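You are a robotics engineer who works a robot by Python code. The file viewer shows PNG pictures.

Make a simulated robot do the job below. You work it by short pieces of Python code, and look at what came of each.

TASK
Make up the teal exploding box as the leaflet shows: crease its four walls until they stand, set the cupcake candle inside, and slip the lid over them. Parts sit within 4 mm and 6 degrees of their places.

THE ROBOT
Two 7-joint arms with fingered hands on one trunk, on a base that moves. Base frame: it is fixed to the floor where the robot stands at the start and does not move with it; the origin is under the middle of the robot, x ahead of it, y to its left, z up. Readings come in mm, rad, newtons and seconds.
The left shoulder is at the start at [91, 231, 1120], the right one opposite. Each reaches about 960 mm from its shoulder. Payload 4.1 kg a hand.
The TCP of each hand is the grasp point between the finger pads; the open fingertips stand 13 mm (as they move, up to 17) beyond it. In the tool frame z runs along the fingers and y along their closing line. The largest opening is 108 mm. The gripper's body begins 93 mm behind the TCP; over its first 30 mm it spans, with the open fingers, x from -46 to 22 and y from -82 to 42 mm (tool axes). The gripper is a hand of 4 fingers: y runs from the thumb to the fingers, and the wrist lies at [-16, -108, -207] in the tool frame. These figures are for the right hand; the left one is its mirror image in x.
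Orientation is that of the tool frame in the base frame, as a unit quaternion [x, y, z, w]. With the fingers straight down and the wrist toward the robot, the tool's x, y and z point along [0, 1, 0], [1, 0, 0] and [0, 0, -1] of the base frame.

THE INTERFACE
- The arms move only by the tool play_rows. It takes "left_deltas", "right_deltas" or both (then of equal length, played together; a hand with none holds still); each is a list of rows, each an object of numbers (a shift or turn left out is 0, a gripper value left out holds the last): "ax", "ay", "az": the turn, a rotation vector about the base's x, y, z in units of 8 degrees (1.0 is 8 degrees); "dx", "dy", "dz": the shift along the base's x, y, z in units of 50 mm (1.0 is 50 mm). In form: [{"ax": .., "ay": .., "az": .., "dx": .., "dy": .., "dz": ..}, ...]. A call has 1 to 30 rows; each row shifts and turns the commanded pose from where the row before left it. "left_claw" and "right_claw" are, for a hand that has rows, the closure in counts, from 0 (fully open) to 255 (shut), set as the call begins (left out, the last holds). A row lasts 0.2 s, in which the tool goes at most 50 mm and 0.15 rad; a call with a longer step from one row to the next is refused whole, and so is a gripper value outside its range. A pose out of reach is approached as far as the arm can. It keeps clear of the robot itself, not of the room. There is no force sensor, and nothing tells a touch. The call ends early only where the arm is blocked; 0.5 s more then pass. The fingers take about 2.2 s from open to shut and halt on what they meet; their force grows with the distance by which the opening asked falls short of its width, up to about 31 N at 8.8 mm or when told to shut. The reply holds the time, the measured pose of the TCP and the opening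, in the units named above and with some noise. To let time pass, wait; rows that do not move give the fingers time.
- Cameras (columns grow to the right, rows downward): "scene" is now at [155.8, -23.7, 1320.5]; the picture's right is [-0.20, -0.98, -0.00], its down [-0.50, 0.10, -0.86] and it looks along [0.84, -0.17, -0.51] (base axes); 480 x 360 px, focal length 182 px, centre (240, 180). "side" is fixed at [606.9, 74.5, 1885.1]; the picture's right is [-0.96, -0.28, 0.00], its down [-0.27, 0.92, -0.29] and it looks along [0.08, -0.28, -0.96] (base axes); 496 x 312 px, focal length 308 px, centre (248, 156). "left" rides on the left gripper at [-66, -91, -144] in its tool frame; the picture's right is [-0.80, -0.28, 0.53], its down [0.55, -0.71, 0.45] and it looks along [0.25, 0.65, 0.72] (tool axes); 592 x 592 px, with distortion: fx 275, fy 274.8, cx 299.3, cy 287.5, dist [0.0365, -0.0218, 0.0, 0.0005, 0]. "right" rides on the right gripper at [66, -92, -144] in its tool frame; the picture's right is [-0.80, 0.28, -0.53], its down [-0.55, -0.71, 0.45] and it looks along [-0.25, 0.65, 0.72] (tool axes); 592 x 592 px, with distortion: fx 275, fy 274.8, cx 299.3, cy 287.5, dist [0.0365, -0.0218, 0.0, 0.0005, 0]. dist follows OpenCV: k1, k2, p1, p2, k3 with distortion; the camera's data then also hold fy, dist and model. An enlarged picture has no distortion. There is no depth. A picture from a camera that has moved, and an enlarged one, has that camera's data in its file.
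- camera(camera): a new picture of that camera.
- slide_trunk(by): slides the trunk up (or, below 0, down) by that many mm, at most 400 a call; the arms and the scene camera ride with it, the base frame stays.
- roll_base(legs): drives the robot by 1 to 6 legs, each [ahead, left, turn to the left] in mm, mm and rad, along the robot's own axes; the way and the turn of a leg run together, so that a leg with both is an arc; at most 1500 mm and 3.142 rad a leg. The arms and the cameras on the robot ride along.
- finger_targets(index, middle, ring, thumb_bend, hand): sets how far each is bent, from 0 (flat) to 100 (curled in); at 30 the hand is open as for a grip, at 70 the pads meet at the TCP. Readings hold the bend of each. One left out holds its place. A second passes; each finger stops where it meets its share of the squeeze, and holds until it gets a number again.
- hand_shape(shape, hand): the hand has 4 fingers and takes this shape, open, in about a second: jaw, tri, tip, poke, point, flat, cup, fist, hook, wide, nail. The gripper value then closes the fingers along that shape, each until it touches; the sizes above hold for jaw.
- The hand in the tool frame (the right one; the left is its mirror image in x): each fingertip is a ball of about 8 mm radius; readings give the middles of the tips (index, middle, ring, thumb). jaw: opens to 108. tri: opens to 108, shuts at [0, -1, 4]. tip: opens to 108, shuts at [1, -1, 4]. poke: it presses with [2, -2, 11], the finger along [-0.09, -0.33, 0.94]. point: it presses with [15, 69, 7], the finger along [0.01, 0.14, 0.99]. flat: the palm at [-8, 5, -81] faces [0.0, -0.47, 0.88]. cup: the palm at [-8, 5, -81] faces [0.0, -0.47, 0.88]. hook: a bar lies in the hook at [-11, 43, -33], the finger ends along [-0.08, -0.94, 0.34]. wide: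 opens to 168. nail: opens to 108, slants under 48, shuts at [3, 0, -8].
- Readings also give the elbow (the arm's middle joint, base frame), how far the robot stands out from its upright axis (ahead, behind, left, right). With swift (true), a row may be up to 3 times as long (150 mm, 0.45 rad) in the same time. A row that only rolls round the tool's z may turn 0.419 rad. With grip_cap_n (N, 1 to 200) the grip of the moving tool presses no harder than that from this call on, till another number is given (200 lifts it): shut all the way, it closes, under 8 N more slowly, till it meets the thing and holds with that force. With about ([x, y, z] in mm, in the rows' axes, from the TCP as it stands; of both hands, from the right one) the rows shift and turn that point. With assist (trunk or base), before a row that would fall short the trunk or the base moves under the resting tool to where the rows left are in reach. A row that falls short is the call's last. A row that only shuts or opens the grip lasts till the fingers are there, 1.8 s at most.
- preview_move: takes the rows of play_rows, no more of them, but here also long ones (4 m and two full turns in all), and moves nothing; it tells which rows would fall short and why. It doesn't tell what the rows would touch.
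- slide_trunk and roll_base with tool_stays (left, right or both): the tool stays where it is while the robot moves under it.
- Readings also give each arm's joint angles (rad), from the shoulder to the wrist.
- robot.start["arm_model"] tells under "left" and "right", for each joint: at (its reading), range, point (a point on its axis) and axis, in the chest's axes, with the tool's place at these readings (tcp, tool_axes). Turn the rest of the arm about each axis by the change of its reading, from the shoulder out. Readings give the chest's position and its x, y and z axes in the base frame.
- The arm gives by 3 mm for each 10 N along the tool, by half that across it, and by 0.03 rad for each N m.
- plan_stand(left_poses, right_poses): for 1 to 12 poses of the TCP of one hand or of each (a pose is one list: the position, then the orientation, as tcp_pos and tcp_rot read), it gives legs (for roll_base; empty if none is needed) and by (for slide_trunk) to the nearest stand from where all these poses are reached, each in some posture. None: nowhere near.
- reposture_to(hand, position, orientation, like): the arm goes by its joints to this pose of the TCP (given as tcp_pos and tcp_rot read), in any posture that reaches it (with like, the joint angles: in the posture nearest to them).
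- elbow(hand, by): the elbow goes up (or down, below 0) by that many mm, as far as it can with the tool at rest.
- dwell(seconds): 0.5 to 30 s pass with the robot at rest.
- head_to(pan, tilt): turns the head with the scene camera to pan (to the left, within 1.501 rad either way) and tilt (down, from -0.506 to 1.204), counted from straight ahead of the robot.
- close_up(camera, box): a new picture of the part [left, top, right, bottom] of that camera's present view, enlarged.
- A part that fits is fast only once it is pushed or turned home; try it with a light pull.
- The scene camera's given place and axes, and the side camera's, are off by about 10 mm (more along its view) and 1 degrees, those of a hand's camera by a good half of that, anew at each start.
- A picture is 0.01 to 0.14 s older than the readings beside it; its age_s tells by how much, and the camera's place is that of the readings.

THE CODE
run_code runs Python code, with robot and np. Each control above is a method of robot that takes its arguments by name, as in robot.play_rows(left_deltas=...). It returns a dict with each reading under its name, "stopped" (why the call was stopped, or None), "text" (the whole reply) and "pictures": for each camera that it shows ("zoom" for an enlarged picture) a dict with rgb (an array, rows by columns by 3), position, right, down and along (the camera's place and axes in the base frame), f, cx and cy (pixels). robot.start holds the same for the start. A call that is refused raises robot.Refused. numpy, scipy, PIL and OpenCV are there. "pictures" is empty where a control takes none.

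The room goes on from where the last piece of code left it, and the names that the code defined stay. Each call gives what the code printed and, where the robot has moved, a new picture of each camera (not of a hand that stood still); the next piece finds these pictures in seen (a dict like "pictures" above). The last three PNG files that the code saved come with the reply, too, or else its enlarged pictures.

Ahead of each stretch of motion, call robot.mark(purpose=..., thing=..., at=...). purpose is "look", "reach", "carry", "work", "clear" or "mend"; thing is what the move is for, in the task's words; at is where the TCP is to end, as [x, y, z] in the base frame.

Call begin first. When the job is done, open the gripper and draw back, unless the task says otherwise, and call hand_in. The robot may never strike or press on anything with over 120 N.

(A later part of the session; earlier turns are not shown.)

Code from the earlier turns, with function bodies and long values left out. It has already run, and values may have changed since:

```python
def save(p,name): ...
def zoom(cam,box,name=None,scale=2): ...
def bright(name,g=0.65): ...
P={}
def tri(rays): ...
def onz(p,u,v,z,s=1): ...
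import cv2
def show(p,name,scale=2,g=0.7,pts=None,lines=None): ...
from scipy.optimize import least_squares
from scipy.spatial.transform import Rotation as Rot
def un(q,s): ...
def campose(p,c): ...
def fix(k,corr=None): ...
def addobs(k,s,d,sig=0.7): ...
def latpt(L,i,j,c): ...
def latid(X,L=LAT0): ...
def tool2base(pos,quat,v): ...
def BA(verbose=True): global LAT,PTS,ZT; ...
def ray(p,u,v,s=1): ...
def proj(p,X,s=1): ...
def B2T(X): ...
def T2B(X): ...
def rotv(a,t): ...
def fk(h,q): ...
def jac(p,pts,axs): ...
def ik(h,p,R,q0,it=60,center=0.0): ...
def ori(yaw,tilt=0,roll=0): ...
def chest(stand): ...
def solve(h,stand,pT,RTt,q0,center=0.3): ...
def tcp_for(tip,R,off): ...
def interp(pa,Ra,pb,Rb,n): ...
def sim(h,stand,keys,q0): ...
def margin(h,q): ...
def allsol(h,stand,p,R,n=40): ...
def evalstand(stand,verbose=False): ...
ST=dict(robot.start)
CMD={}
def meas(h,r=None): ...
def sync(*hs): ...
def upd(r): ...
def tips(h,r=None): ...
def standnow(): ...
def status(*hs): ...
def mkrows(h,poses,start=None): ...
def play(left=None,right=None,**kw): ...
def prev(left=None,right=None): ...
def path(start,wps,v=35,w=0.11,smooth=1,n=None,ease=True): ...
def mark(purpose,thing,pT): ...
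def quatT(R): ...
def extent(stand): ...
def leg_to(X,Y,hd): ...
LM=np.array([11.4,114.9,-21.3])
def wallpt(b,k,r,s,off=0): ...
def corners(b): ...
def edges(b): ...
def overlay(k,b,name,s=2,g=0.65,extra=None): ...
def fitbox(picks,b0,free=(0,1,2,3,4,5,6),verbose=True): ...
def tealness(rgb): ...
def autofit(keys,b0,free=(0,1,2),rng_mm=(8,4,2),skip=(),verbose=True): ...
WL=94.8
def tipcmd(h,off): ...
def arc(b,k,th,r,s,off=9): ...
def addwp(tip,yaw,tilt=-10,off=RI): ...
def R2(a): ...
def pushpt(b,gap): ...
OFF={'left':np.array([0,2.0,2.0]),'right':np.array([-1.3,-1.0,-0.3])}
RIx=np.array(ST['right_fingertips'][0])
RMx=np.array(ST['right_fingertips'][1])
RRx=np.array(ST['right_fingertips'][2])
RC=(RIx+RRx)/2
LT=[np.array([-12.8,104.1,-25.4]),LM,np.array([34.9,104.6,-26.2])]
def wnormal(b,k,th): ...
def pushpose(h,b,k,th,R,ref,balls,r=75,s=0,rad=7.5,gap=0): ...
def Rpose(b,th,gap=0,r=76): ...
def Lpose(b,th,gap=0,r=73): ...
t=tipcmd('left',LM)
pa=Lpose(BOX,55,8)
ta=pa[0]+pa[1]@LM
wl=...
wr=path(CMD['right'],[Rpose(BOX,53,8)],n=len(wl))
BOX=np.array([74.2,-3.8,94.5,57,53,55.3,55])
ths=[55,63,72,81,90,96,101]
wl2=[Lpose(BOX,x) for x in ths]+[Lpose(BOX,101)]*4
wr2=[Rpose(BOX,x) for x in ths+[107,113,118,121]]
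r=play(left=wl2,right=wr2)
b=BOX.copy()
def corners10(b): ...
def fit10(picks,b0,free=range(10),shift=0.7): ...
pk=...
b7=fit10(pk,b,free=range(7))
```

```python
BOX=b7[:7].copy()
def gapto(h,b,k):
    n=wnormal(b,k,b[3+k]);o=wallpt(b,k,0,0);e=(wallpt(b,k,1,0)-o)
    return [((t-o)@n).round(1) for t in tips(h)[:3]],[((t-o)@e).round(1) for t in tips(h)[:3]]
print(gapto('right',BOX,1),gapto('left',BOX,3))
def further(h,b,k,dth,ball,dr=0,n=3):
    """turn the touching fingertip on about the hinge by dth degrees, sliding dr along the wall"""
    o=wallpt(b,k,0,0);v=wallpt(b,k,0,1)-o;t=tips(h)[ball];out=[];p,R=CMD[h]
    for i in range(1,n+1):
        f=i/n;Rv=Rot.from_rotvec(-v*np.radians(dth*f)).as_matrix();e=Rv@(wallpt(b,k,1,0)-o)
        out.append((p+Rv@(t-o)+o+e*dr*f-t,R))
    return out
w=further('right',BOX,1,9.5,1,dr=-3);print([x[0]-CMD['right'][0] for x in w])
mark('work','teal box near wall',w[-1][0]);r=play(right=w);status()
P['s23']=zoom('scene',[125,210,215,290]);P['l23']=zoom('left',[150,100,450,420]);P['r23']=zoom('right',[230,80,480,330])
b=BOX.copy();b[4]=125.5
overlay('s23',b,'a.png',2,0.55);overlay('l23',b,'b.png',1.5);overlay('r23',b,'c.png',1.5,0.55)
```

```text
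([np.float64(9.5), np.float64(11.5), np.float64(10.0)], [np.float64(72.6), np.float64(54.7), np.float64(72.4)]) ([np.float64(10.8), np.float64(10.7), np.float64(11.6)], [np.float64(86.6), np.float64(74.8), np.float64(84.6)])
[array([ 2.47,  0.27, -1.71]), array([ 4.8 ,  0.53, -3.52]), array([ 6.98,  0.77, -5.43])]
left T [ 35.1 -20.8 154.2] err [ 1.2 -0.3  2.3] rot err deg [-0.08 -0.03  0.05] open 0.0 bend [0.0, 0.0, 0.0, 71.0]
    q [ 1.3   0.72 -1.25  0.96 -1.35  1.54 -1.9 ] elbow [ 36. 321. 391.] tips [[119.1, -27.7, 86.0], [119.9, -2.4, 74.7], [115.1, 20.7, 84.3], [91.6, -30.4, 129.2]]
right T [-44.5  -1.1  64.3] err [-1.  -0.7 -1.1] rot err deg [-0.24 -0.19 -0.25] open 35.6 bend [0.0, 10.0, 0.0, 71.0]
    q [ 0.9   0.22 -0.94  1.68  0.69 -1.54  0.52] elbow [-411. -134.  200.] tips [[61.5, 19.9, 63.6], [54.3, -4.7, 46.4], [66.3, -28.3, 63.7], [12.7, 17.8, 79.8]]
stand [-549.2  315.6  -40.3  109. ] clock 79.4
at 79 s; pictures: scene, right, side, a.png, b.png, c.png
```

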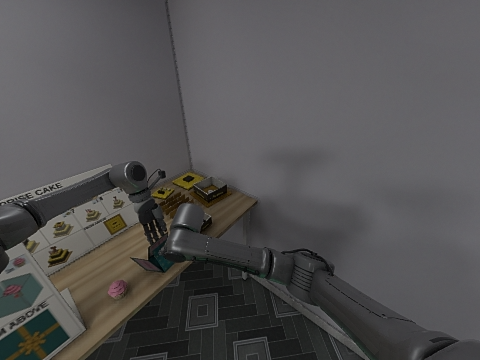

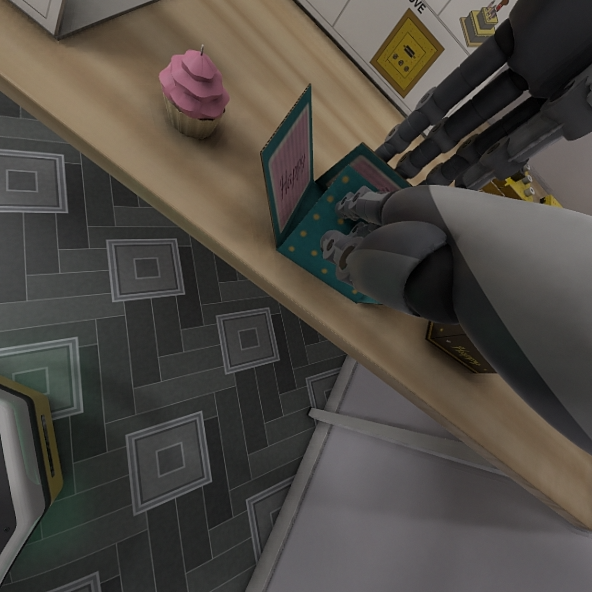

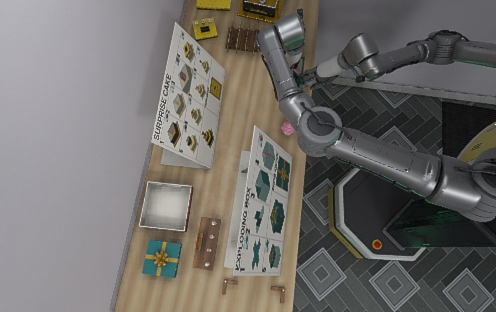

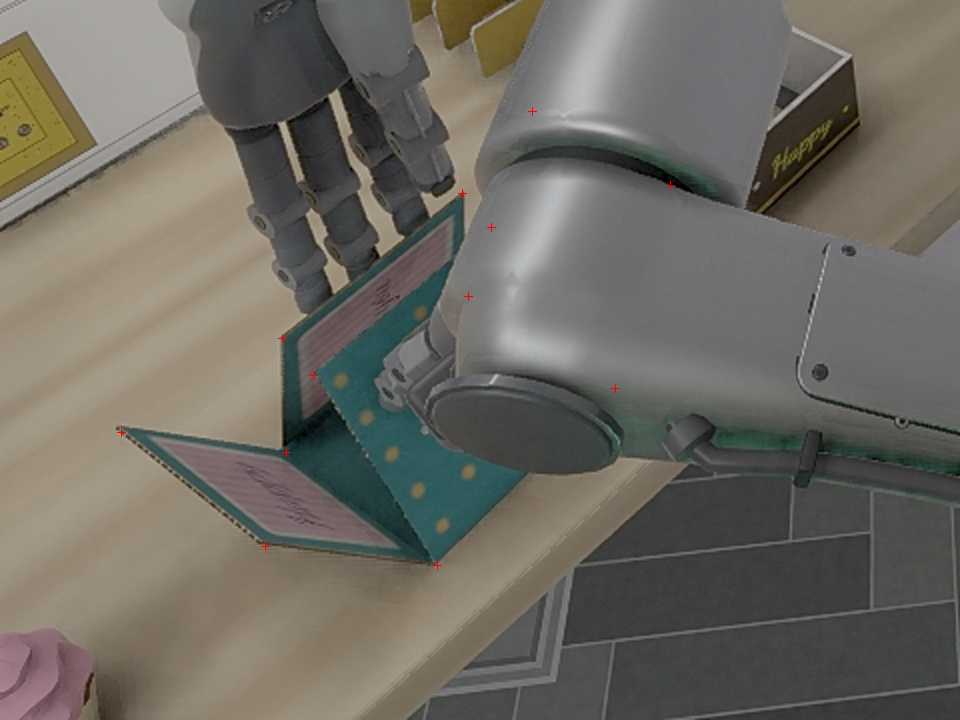

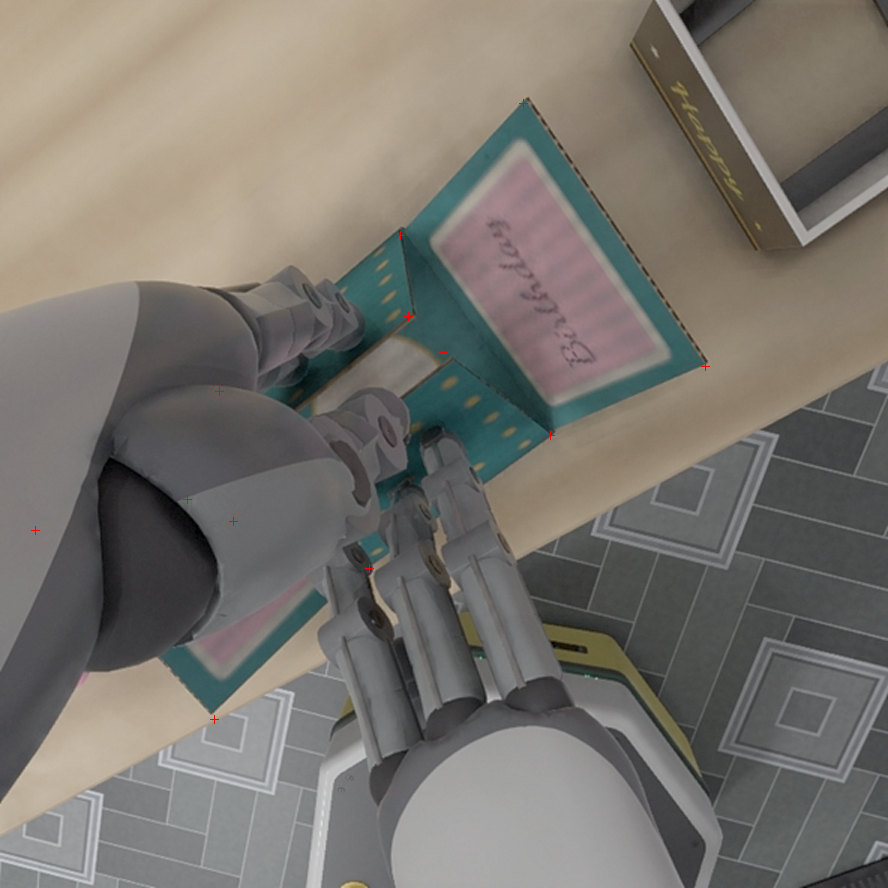

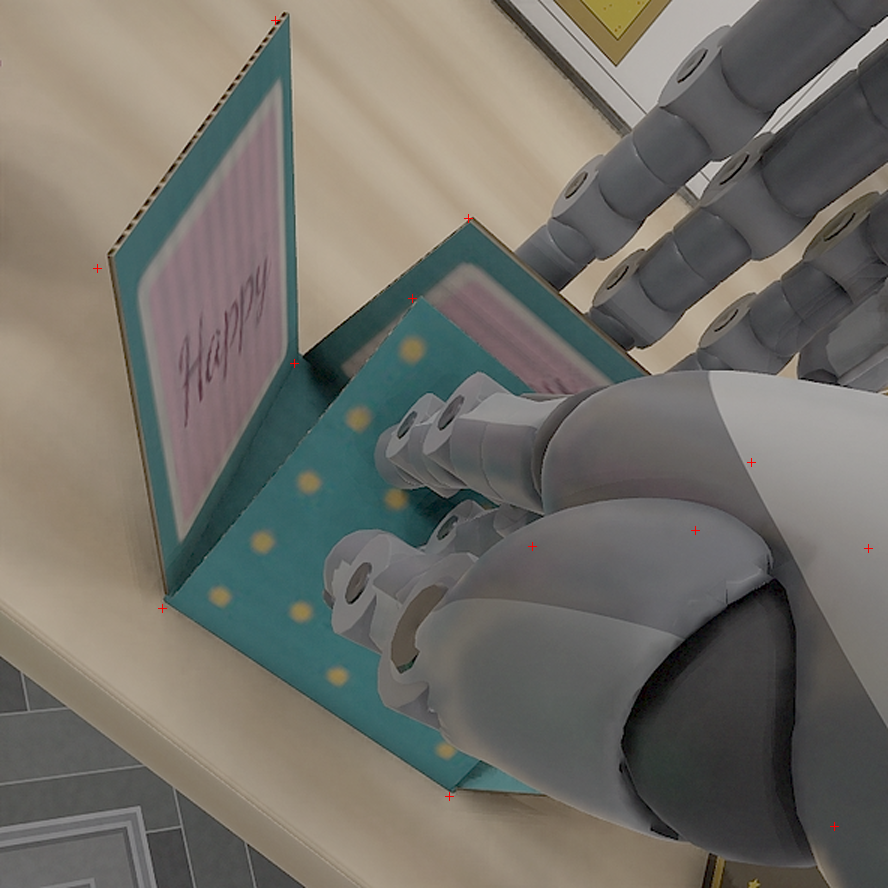

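```python
pk=[('s23',2,{'H+':(263,544),'H-':(118,428),'HM':(436,566),'FH':(283,450),'M-':(316,372),'F+':(280,337),'F-':(462,193)}),
('l23',1.5,{'B+':(526,99),'B-':(707,361),'BF':(402,228),'MB':(552,433),'M+':(452,359),'F-':(414,316),'H+':(214,713)}),
('r23',1.5,{'H-':(287,14),'H+':(110,257),'HM':(166,599),'FH':(301,355),'M-':(420,294),'F+':(472,218),'MB':(452,790)})]
b7=fit10(pk,b,free=range(7));BOX=b7[:7].copy()
print(gapto('right',BOX,1),gapto('left',BOX,3))
```

```text
box [ 85.4  -4.6  96.   57.5 122.6  55.2 108.6   0.    0.    0. ] sd [0.6 0.5 0.1 0.2 0.4 0.4 0.3] 
   res [-0.5 -0.6  0.4 -0.2 -1.2 -1.   0.4  0.  -0.5  0.5  0.6  0.4  0.2  0.2  0.1 -0.2 -0.   0.3 -0.1  1.  -0.3 -0.5  0.2  0.  -0.2 -0.5 -0.1  0.3 -0.4  0.  -0.2
 -0.   0.4  0.3 -0.4  1.   0.2  0.  -0.  -0.6  0.1 -0.1]
([np.float64(10.5), np.float64(9.5), np.float64(10.8)], [np.float64(68.4), np.float64(48.8), np.float64(68.4)]) ([np.float64(10.3), np.float64(9.8), np.float64(10.7)], [np.float64(87.1), np.float64(75.3), np.float64(85.2)])
at 79 s; pictures: none, as the robot has not moved
```

```python
w=further('right',BOX,1,5.8,1,dr=-2,n=2)
mark('work','teal box near wall',w[-1][0]);r=play(right=w);status('right')
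P['s24']=zoom('scene',[125,210,215,290]);P['l24']=zoom('left',[150,100,450,420]);P['r24']=zoom('right',[230,80,480,330])
b=BOX.copy();b[4]=127.5
overlay('s24',b,'a.png',2,0.55);overlay('l24',b,'b.png',1.5);overlay('r24',b,'c.png',1.5,0.55)
```

```text
right T [-41.8  -0.6  59.2] err [-1.7 -0.5 -2.5] rot err deg [-0.16 -0.27 -0.26] open 35.6 bend [0.0, 9.0, 0.0, 71.0]
    q [ 0.9   0.22 -0.95  1.67  0.69 -1.52  0.52] elbow [-409. -130.  198.] tips [[64.2, 20.3, 58.6], [57.6, -3.3, 42.1], [69.0, -27.8, 58.7], [15.4, 18.3, 74.8]]
stand [-549.2  315.6  -40.3  109. ] clock 80.2
at 80 s; pictures: scene, right, side, a.png, b.png, c.png
```

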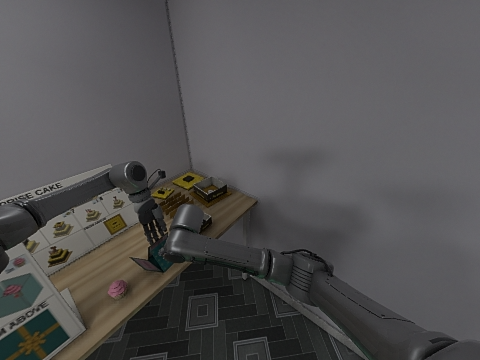

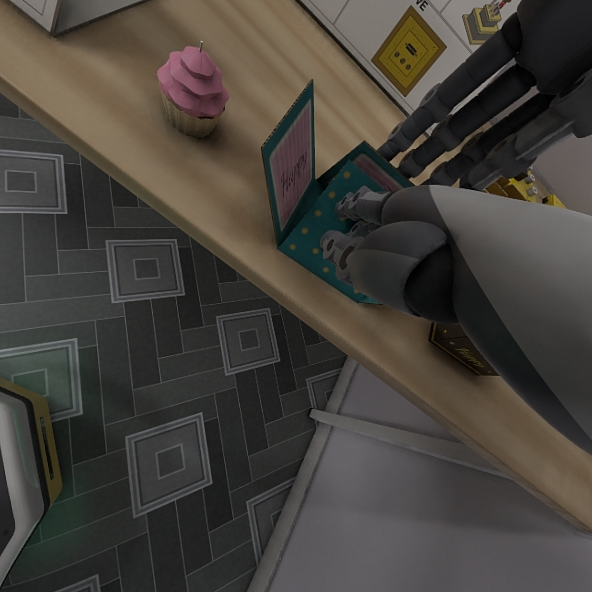

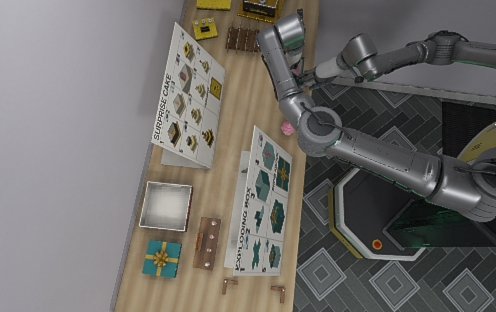

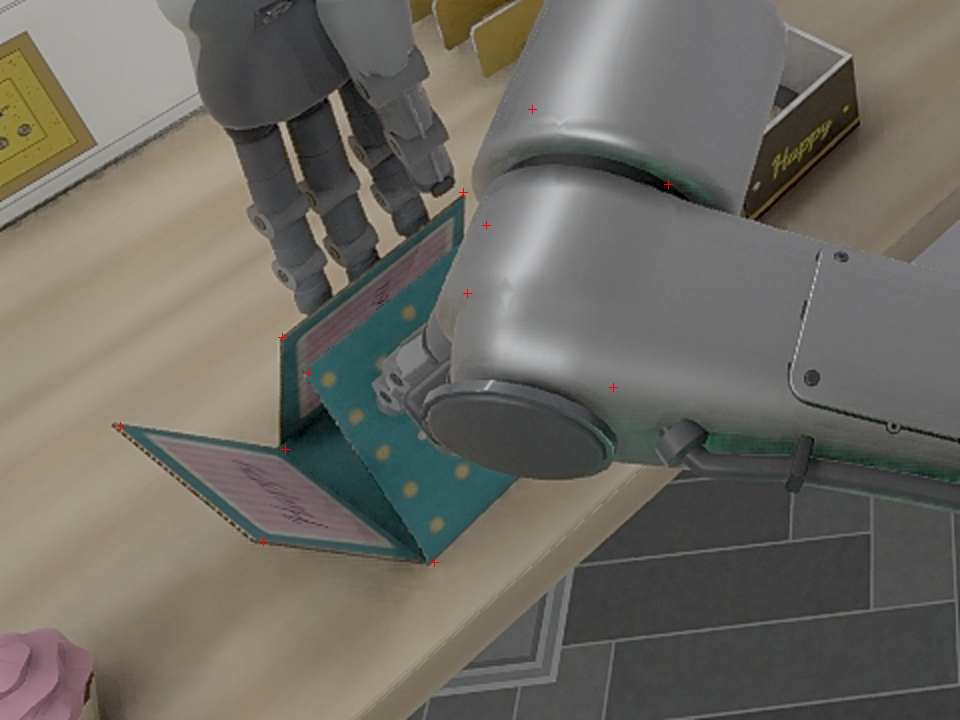

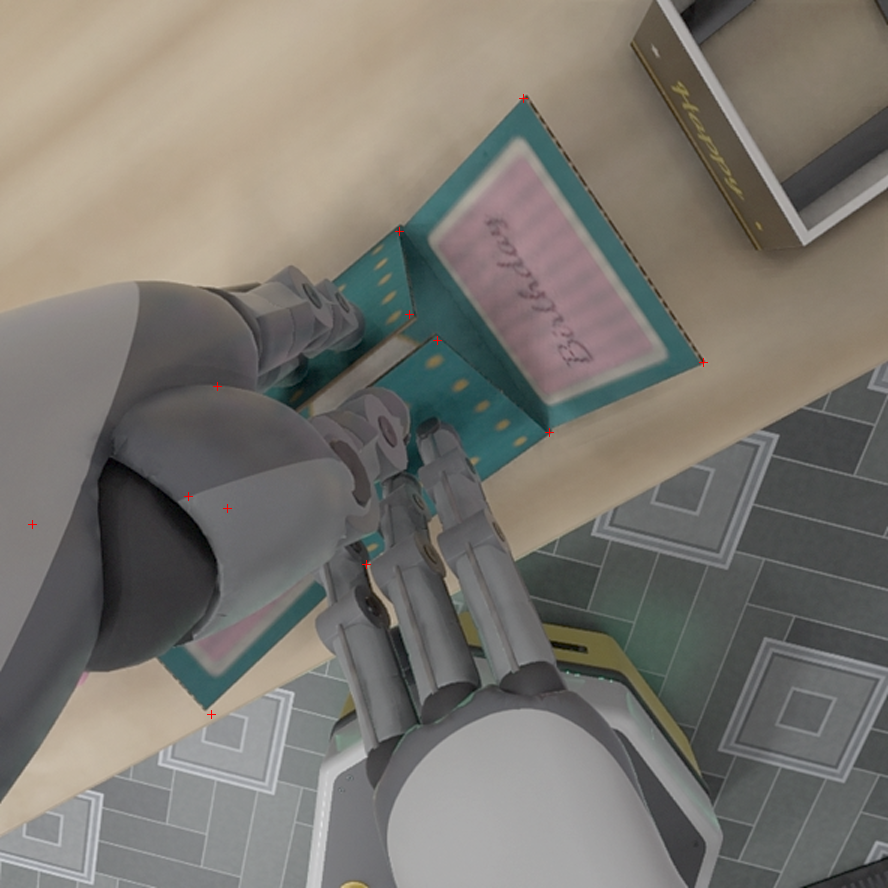

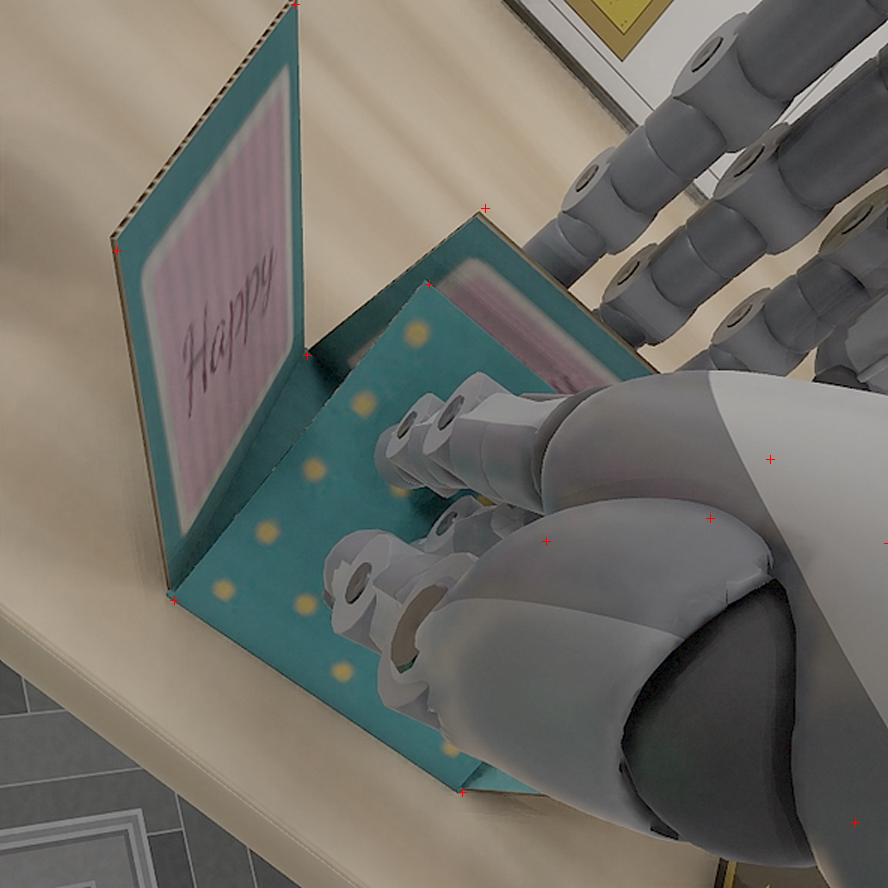

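```python
pk=[('s24',2,{'H+':(255,541),'H-':(112,424),'HM':(429,565),'FH':(280,448),'M-':(306,373),'F+':(280,338),'F-':(464,195)}),
('l24',1.5,{'B+':(525,96),'B-':(704,361),'BF':(401,227),'MB':(550,432),'M+':(436,335),'F-':(416,317),'H+':(207,709)}),
('r24',1.5,{'H+':(113,239),'HM':(168,594),'FH':(308,350),'M-':(426,282),'F+':(479,212),'MB':(458,791)})]
b7=fit10(pk,b,free=range(7));BOX=b7[:7].copy();MAXA={'M':BOX[4]}
def Rback(b,th,r):
    R=ori(b[2]-90,np.interp(th,[100,126],[10,15]));return pushpose('right',b,1,th,R,RC,[RIx,RMx,RRx],r=r,rad=10)
wr=[Rback(BOX,th,r) for th,r in ((123,60),(117,54),(111,47),(106,41),(103,37),(103,37),(103,37))]
wl=[CMD['left']]+further('left',BOX,3,15,1,dr=-6,n=6)
print([(x[0]+x[1]@RMx).round().tolist() for x in wr])
mark('work','teal box far wall',wl[-1][0]);r=play(left=wl,right=wr);status()
P['s25']=zoom('scene',[125,210,215,290]);P['l25']=zoom('left',[150,100,450,420]);P['r25']=zoom('right',[230,40,480,290])
b=BOX.copy();b[4]=104;b[6]=123
overlay('s25',b,'a.png',2,0.55);overlay('l25',b,'b.png',1.5);overlay('r25',b,'c.png',1.5,0.55)
```

```text
box [ 86.   -3.9  95.3  57.4 128.   55.1 109.7   0.    0.    0. ] sd [0.7 0.5 0.1 0.2 0.4 0.4 0.2] 
   res [-0.   0.1  1.3  0.2 -0.4 -0.7  0.6 -0.1 -1.2 -0.5  0.5  0.5 -0.1  0.2  0.5  0.  -0.   0.4 -0.1  0.4 -0.8 -0.5  0.2  0.1 -0.4 -0.2  0.1  0.1 -0.   0.3  0.7
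  0.1 -0.3  0.7  0.1 -0.6  0.  -0.2 -0.1 -0.3]
[[52.0, -5.0, 41.0], [43.0, -5.0, 38.0], [36.0, -6.0, 33.0], [30.0, -7.0, 27.0], [27.0, -7.0, 23.0], [27.0, -7.0, 23.0], [27.0, -7.0, 23.0]]
left T [ 18.4 -20.2 142.1] err [-0.3  1.6  1.7] rot err deg [-0.08 -0.03  0.05] open 0.0 bend [0.0, 0.0, 0.0, 71.0]
    q [ 1.28  0.73 -1.25  1.02 -1.35  1.51 -1.86] elbow [ 34. 328. 384.] tips [[102.4, -27.2, 73.9], [102.5, -1.8, 62.0], [98.4, 21.3, 72.2], [74.9, -29.9, 117.1]]
right T [-74.2  -5.8  31.9] err [-1.5  0.5 -0.6] rot err deg [-0.48  0.07  0.1 ] open 35.6 bend [0.0, 10.0, 0.0, 71.0]
    q [ 0.78  0.29 -0.97  1.78  0.61 -1.46  0.5 ] elbow [-454. -140.  168.] tips [[31.2, 17.3, 37.9], [25.1, -7.5, 21.5], [37.0, -30.7, 38.3], [-18.5, 14.2, 51.1]]
stand [-549.2  315.6  -40.3  109. ] clock 82.1
at 82 s; pictures: scene, right, left, side, a.png, b.png, c.png
```

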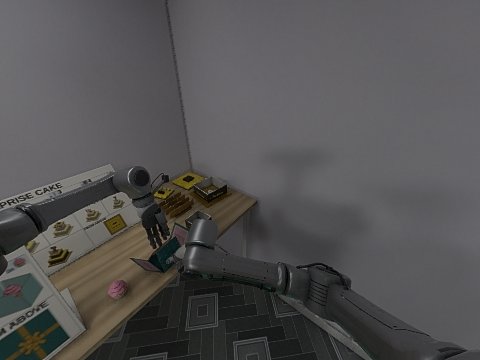

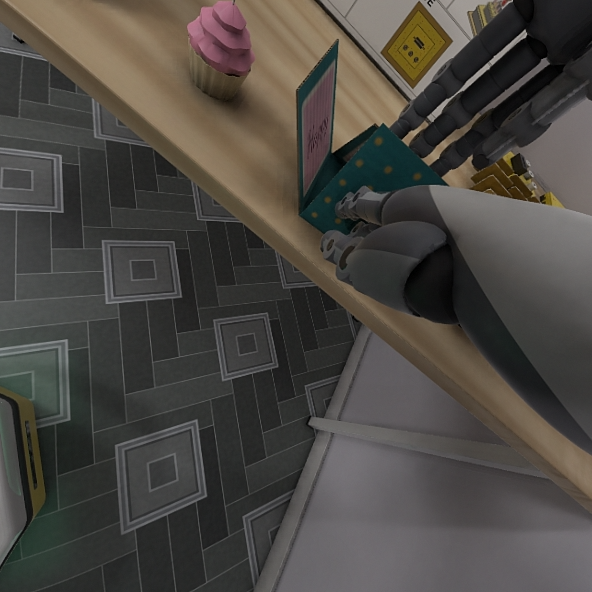

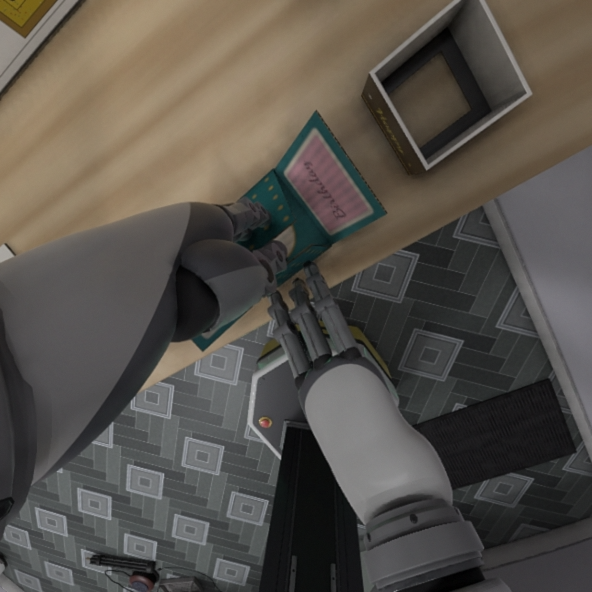

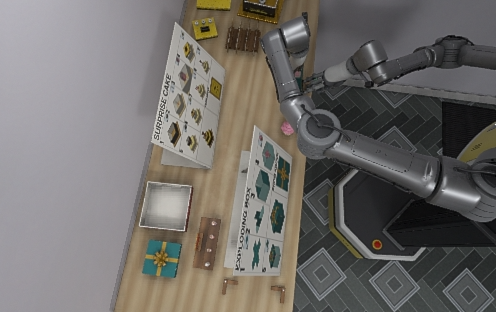

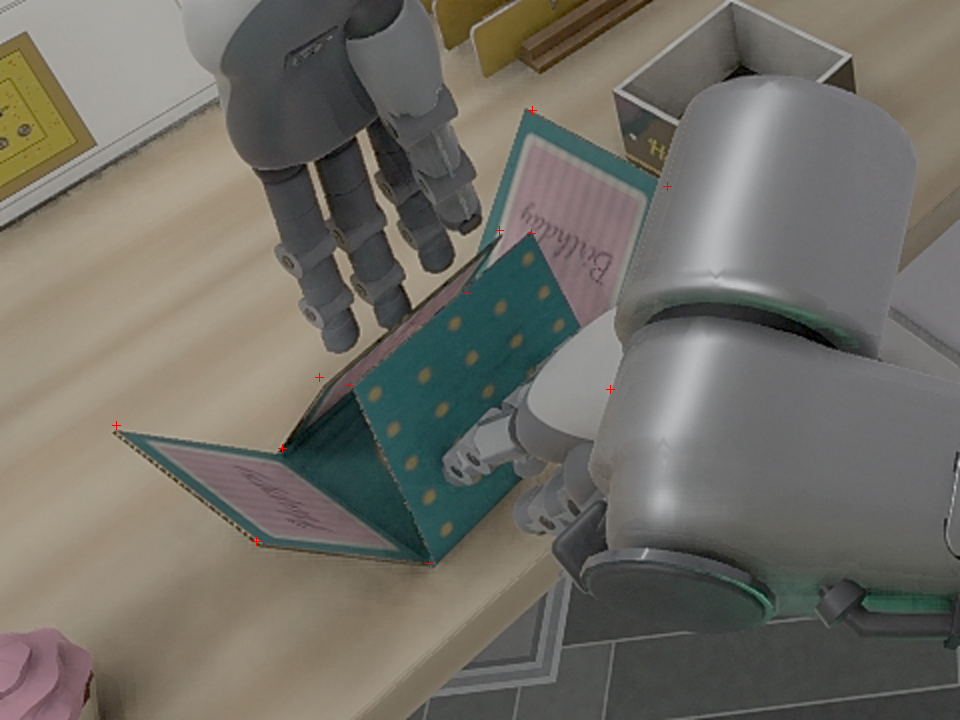

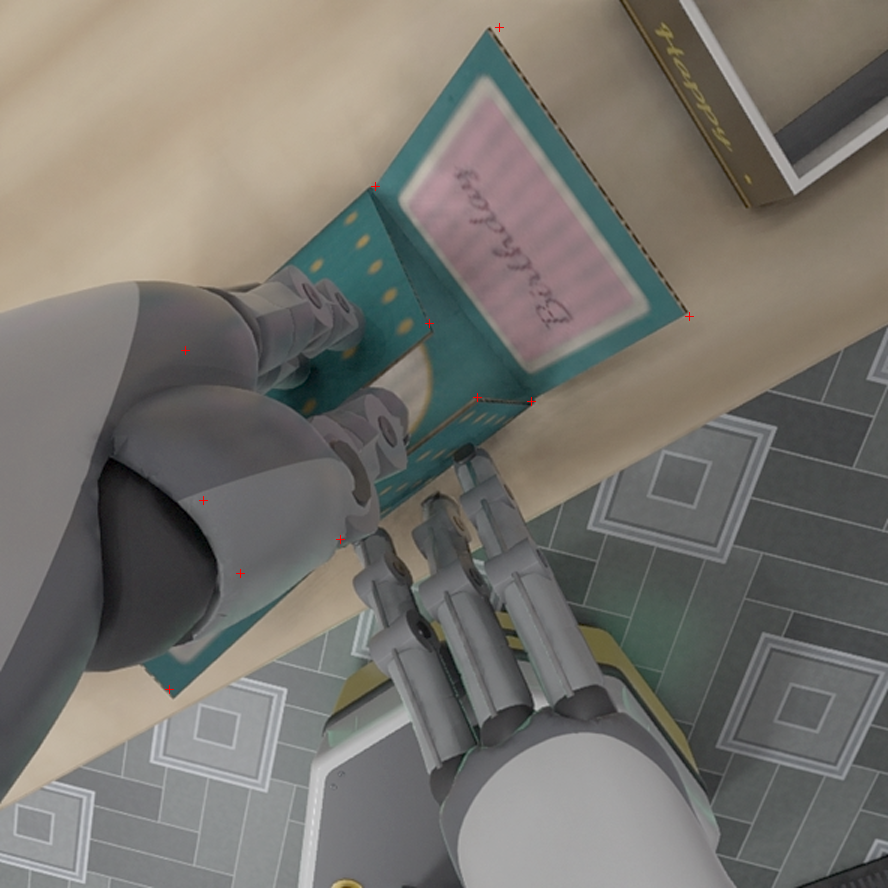

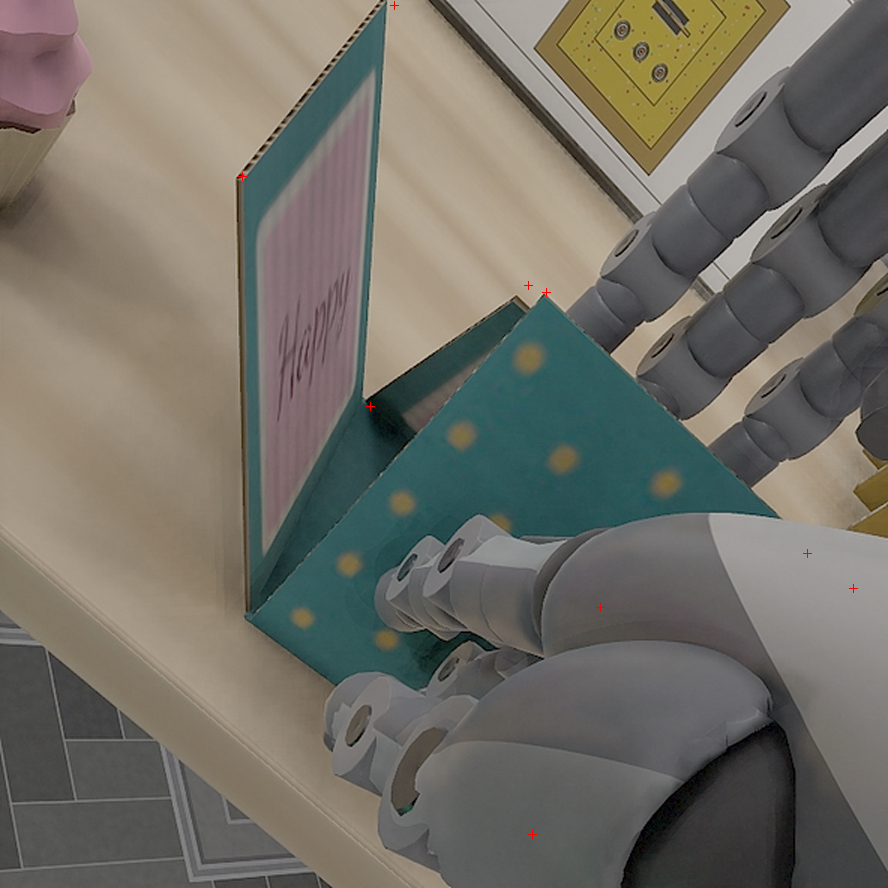

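```python
pk=[('s25',2,{'H+':(259,545),'H-':(113,430),'HM':(433,567),'FH':(281,452),'M-':(353,391),'M+':(531,233),'F+':(323,381),'F-':(501,236),'B+':(527,110)}),
('l25',1.5,{'B+':(490,29),'B-':(688,316),'BF':(371,188),'MB':(533,401),'M+':(475,399),'F-':(432,333),'H+':(175,697)}),
('r25',1.5,{'H+':(240,178),'HM':(247,617),'FH':(366,402),'M-':(544,294),'F+':(516,296)})]
b7=fit10(pk,b,free=range(7));BOX=b7[:7].copy()
print(gapto('right',BOX,1),gapto('left',BOX,3))
```

```text
box [ 85.3  -3.   96.4  57.4 103.6  55.3 124.7   0.    0.    0. ] sd [0.6 0.4 0.1 0.2 0.4 0.3 0.2] 
   res [ 0.3 -0.1  1.   0.3 -0.7 -0.8 -0.1  0.2 -0.7 -1.3 -0.2  0.2  0.3  1.8  0.1 -0.4 -0.1  0.3  0.1  0.  -0.4 -0.4  0.3  0.6 -0.8  0.2  0.7  0.4  0.1 -0.5 -0.3
 -0.6 -0.3  0.1  0.2  0.1 -0.5  0.5  0.1 -0.2  0.3 -0.2]
([np.float64(11.1), np.float64(15.8), np.float64(10.8)], [np.float64(36.1), np.float64(18.1), np.float64(36.6)]) ([np.float64(13.3), np.float64(8.9), np.float64(13.5)], [np.float64(80.5), np.float64(69.0), np.float64(78.3)])
at 82 s; pictures: none, as the robot has not moved
```

```python
w=further('left',BOX,3,3.2,1,dr=-1,n=2)
mark('work','teal box far wall',w[-1][0]);r=play(left=w)
P['l26']=zoom('left',[150,100,450,420]);overlay('l26',BOX+[0,0,0,0,0,0,3.2],'c.png',1.5)
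wl=further('left',BOX+[0,0,0,0,0,0,3.2],3,-38,1,dr=10,n=6)
wl+=[(wl[-1][0]+[9,1,6],wl[-1][1]),(wl[-1][0]+[14,1,14],wl[-1][1])]
p,R=CMD['right']
wr=[(p,R)]*2+[(p+np.array([-x,-0.1*x,0.3*x]),R) for x in (2,5,10,16,24,30)]
mark('clear','teal box walls',wl[-1][0]);r=play(left=wl,right=wr);status()
P['s27']=zoom('scene',[125,210,215,290]);P['l27']=zoom('left',[150,130,480,460]);P['r27']=zoom('right',[230,20,480,270])
b=BOX.copy();b[4]=92;b[6]=92
overlay('s27',b,'a.png',2,0.55);overlay('l27',b,'b.png',1.5)
```

```text
left T [ 75.3 -16.1 173.8] err [1.1 0.1 1.5] rot err deg [-0.15  0.19  0.07] open 0.0 bend [0.0, 0.0, 0.0, 71.0]
    q [ 1.33  0.71 -1.25  0.8  -1.33  1.6  -2.03] elbow [ 36. 312. 404.] tips [[159.0, -23.1, 105.3], [158.6, 3.0, 92.5], [155.0, 25.3, 103.6], [131.7, -25.8, 148.6]]
right T [-103.7  -11.3   40.5] err [-1. -2. -1.] rot err deg [-0.4  -0.01  0.09] open 35.6 bend [0.0, 10.0, 0.0, 71.0]
    q [ 0.74  0.34 -0.96  1.9   0.61 -1.5   0.53] elbow [-477. -151.  166.] tips [[1.7, 11.8, 46.7], [-4.4, -13.0, 30.2], [8.1, -35.7, 46.1], [-48.0, 8.7, 59.8]]
stand [-549.2  315.6  -40.3  109. ] clock 84.7
at 85 s; pictures: scene, right, left, side, c.png, a.png, b.png
```

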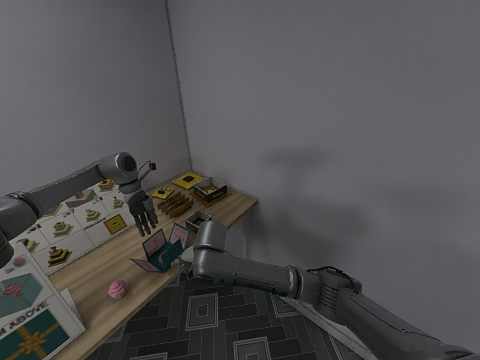

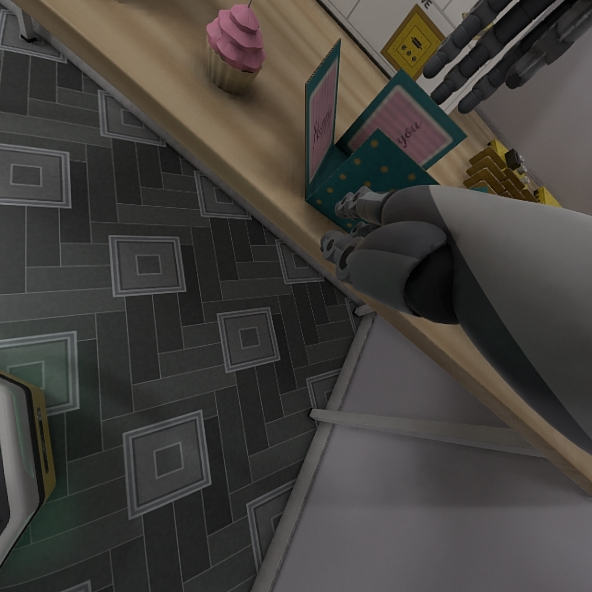

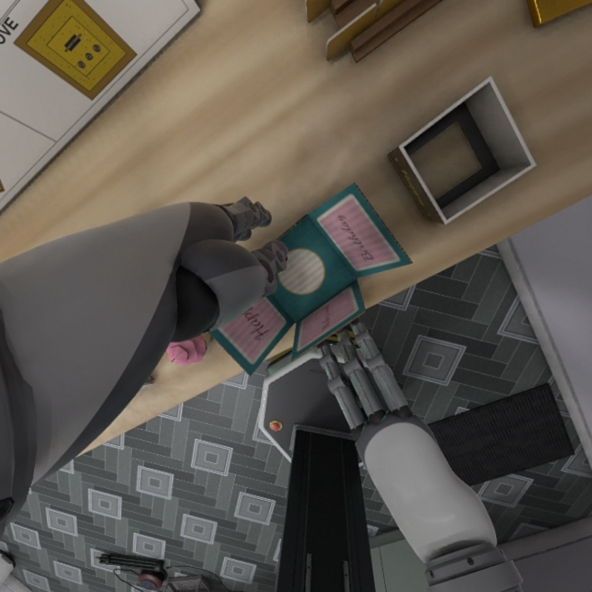

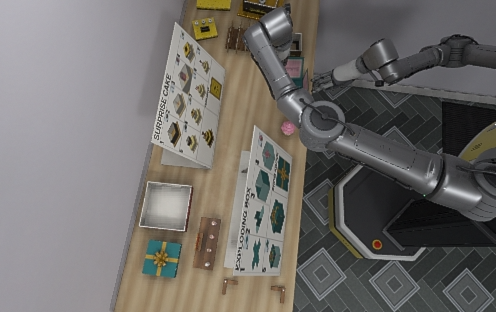

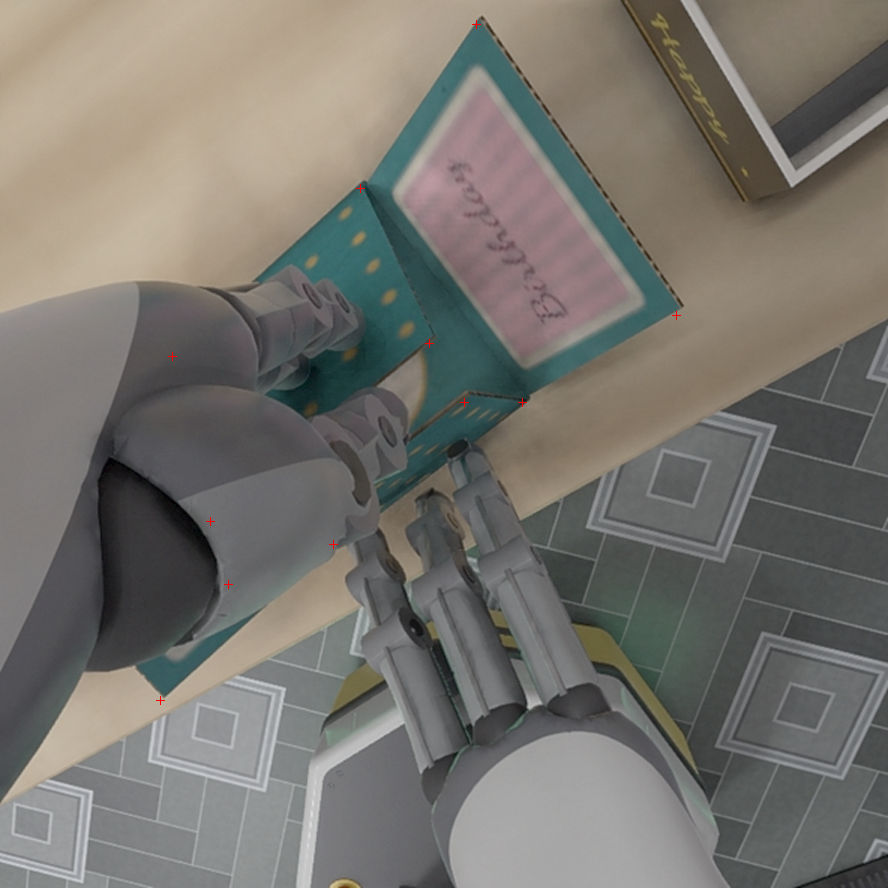

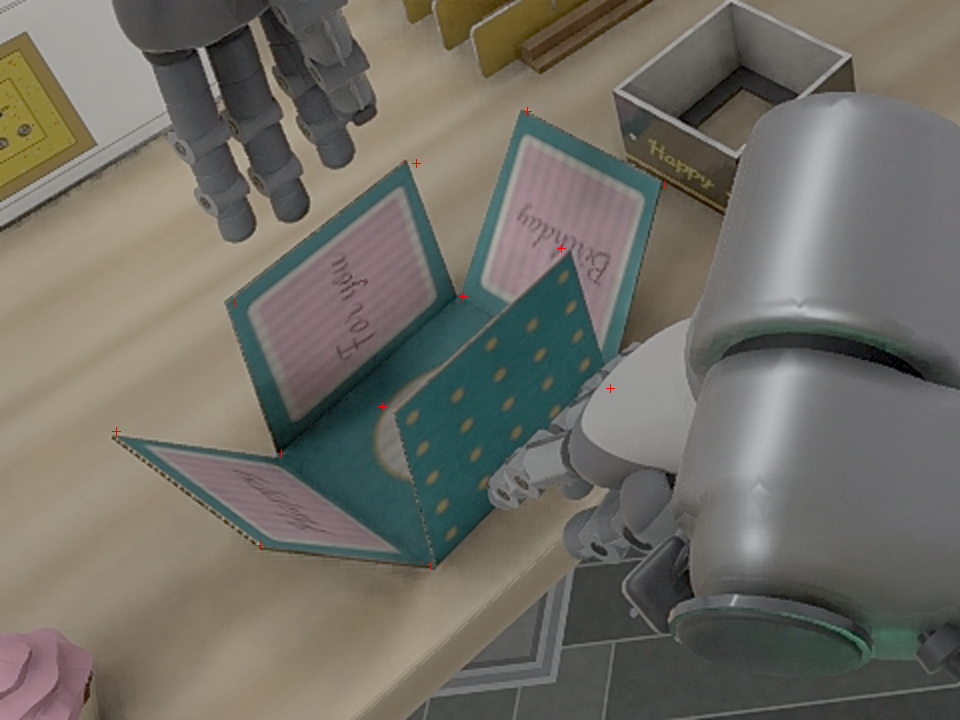

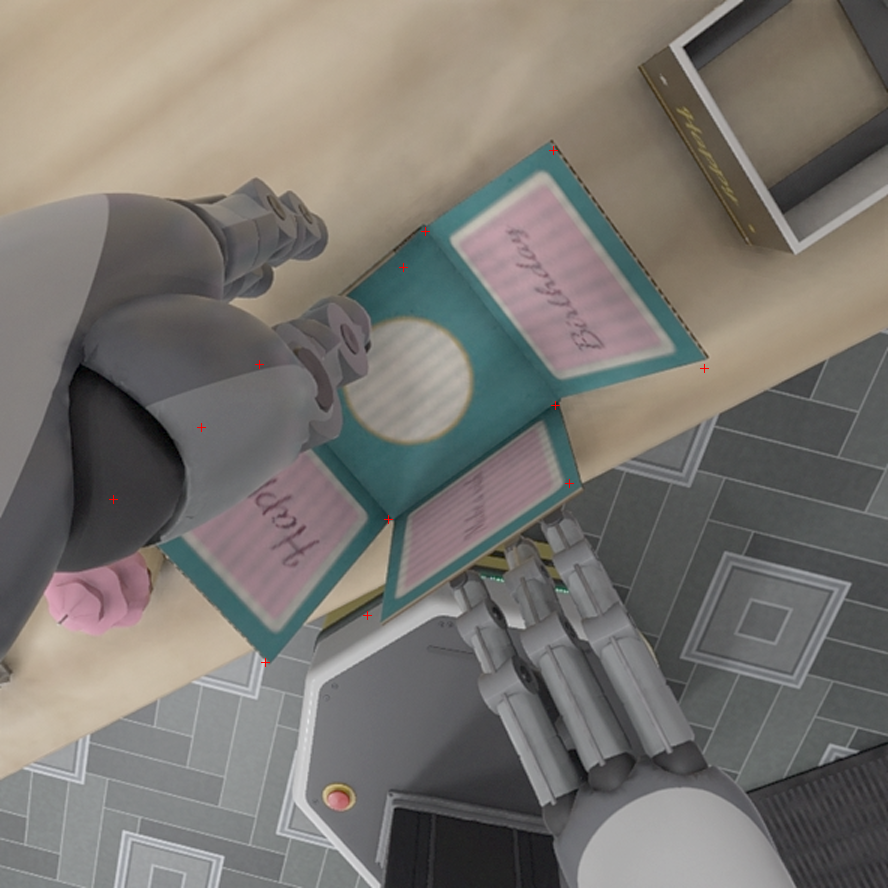

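```python
show(P['r27'],'c.png',1.5,0.55)
pk=[('s27',2,{'H+':(261,548),'H-':(113,436),'HM':(433,568),'FH':(279,454),'M-':(394,412),'M+':(570,252),'F+':(226,302),'F-':(406,162),'B+':(523,111),'B-':(662,183),'BF':(458,296)}),
('l27',1.5,{'B+':(552,141),'B-':(708,358),'BF':(427,225),'MB':(559,400),'M+':(582,488),'M-':(381,623),'F-':(421,228),'H+':(268,661),'HM':(391,517)})]
b7=fit10(pk,b,free=range(7));BOX=b7[:7].copy()
fit10([('l26',1.5,{'B+':(481,17),'B-':(682,305),'BF':(363,182),'MB':(528,397),'M+':(469,392),'F-':(433,337),'H+':(165,697)})],[85.3,-3,96.4,57.4,103.6,55.3,127],free=(0,1,2,4,6))
```

```text
box [86.5 -3.8 97.2 56.8 88.4 55.1 89.6  0.   0.   0. ] sd [0.8 0.7 0.1 0.2 0.2 0.3 0.4] 
   res [-0.1  0.1  0.3  0.2 -0.2 -1.4  0.2  0.2 -0.3  0.1 -0.3  0.   0.1 -0.4  0.3 -0.7  0.   0.  -0.1  0.1  0.9  0.2  0.3  0.  -0.2 -0.  -1.   0.8 -0.8 -0.3  0.2
  0.3  0.2 -0.1 -8.1  7.1  0.3 -0.4  0.5 -0.5]
box [ 85.8  -5.3  96.7  57.4 104.1  55.3 127.7   0.    0.    0. ] sd [0.7 0.7 0.2 0.4 0.5] 
   res [-0.2 -0.4  0.2  0.3  0.2  0.3 -0.6 -0.  -0.3  0.2  0.3 -0.3  0.2 -0.1]
at 85 s; pictures: c.png
```

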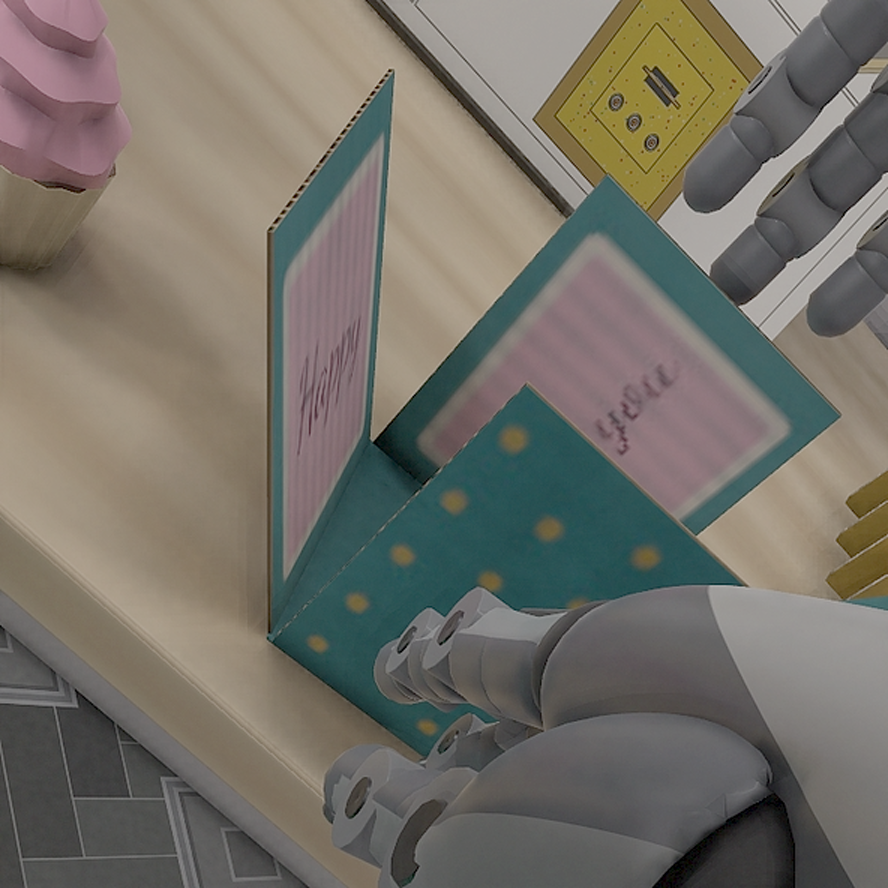

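```python
pk[1][2].pop('F-')
pk.append(('r27',1.5,{'H+':(270,232),'H-':(392,69),'HM':(270,640),'FH':(372,441),'M-':(526,383),'F+':(607,175),'F-':(841,416)}))
b7=fit10(pk,b,free=range(7));BOX=b7[:7].copy()
r=upd(robot.dwell(seconds=6))
P['r28']=zoom('right',[230,20,480,270])
A=cv2.cvtColor(P['r27']['rgb'],cv2.COLOR_RGB2GRAY);B_=cv2.cvtColor(P['r28']['rgb'],cv2.COLOR_RGB2GRAY)
pts=np.array([un(q,1.5) for q in [(270,232),(392,69),(270,640),(372,441),(526,383),(607,175),(841,416),(513,439),(646,557),(597,236),(622,120)]],np.float32)
n,s_,_=cv2.calcOpticalFlowPyrLK(A,B_,pts,None,winSize=(21,21),maxLevel=2);print((n-pts).round(2).tolist())
```

```text
box [86.2 -3.  97.3 57.  88.4 54.8 90.   0.   0.   0. ] sd [0.7 0.5 0.1 0.2 0.2 0.3 0.3] 
   res [ 0.1 -0.2  0.2  0.1 -0.3 -1.3 -0.1  0.5 -0.4  0.2 -0.4 -0.   0.1  0.1  0.4 -0.4 -0.  -0.  -0.  -0.1  0.6  0.3  0.1  0.1 -0.3 -0.2 -1.4  1.1 -1.1 -0.2 -0.
  0.4  0.1  0.1  0.5 -0.2  0.4 -0.2 -0.4 -0.  -0.2  0.6  0.3 -0.8 -0.   1.1 -0.2 -0.   0.4 -0.3  0.5 -0. ]
[[0.8999999761581421, -1.5299999713897705], [1.1100000143051147, -1.8899999856948853], [1.2200000286102295, -0.9399999976158142], [0.8899999856948853, -0.9200000166893005], [0.8899999856948853, -0.7300000190734863], [1.5700000524520874, -1.4600000381469727], [1.2699999809265137, -1.3799999952316284], [1.0299999713897705, -1.1200000047683716], [1.1699999570846558, -0.800000011920929], [1.559999942779541, -3.0299999713897705], [1.5700000524520874, -1.9199999570846558]]
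at 91 s; pictures: scene, side, 159_zoom.png
```

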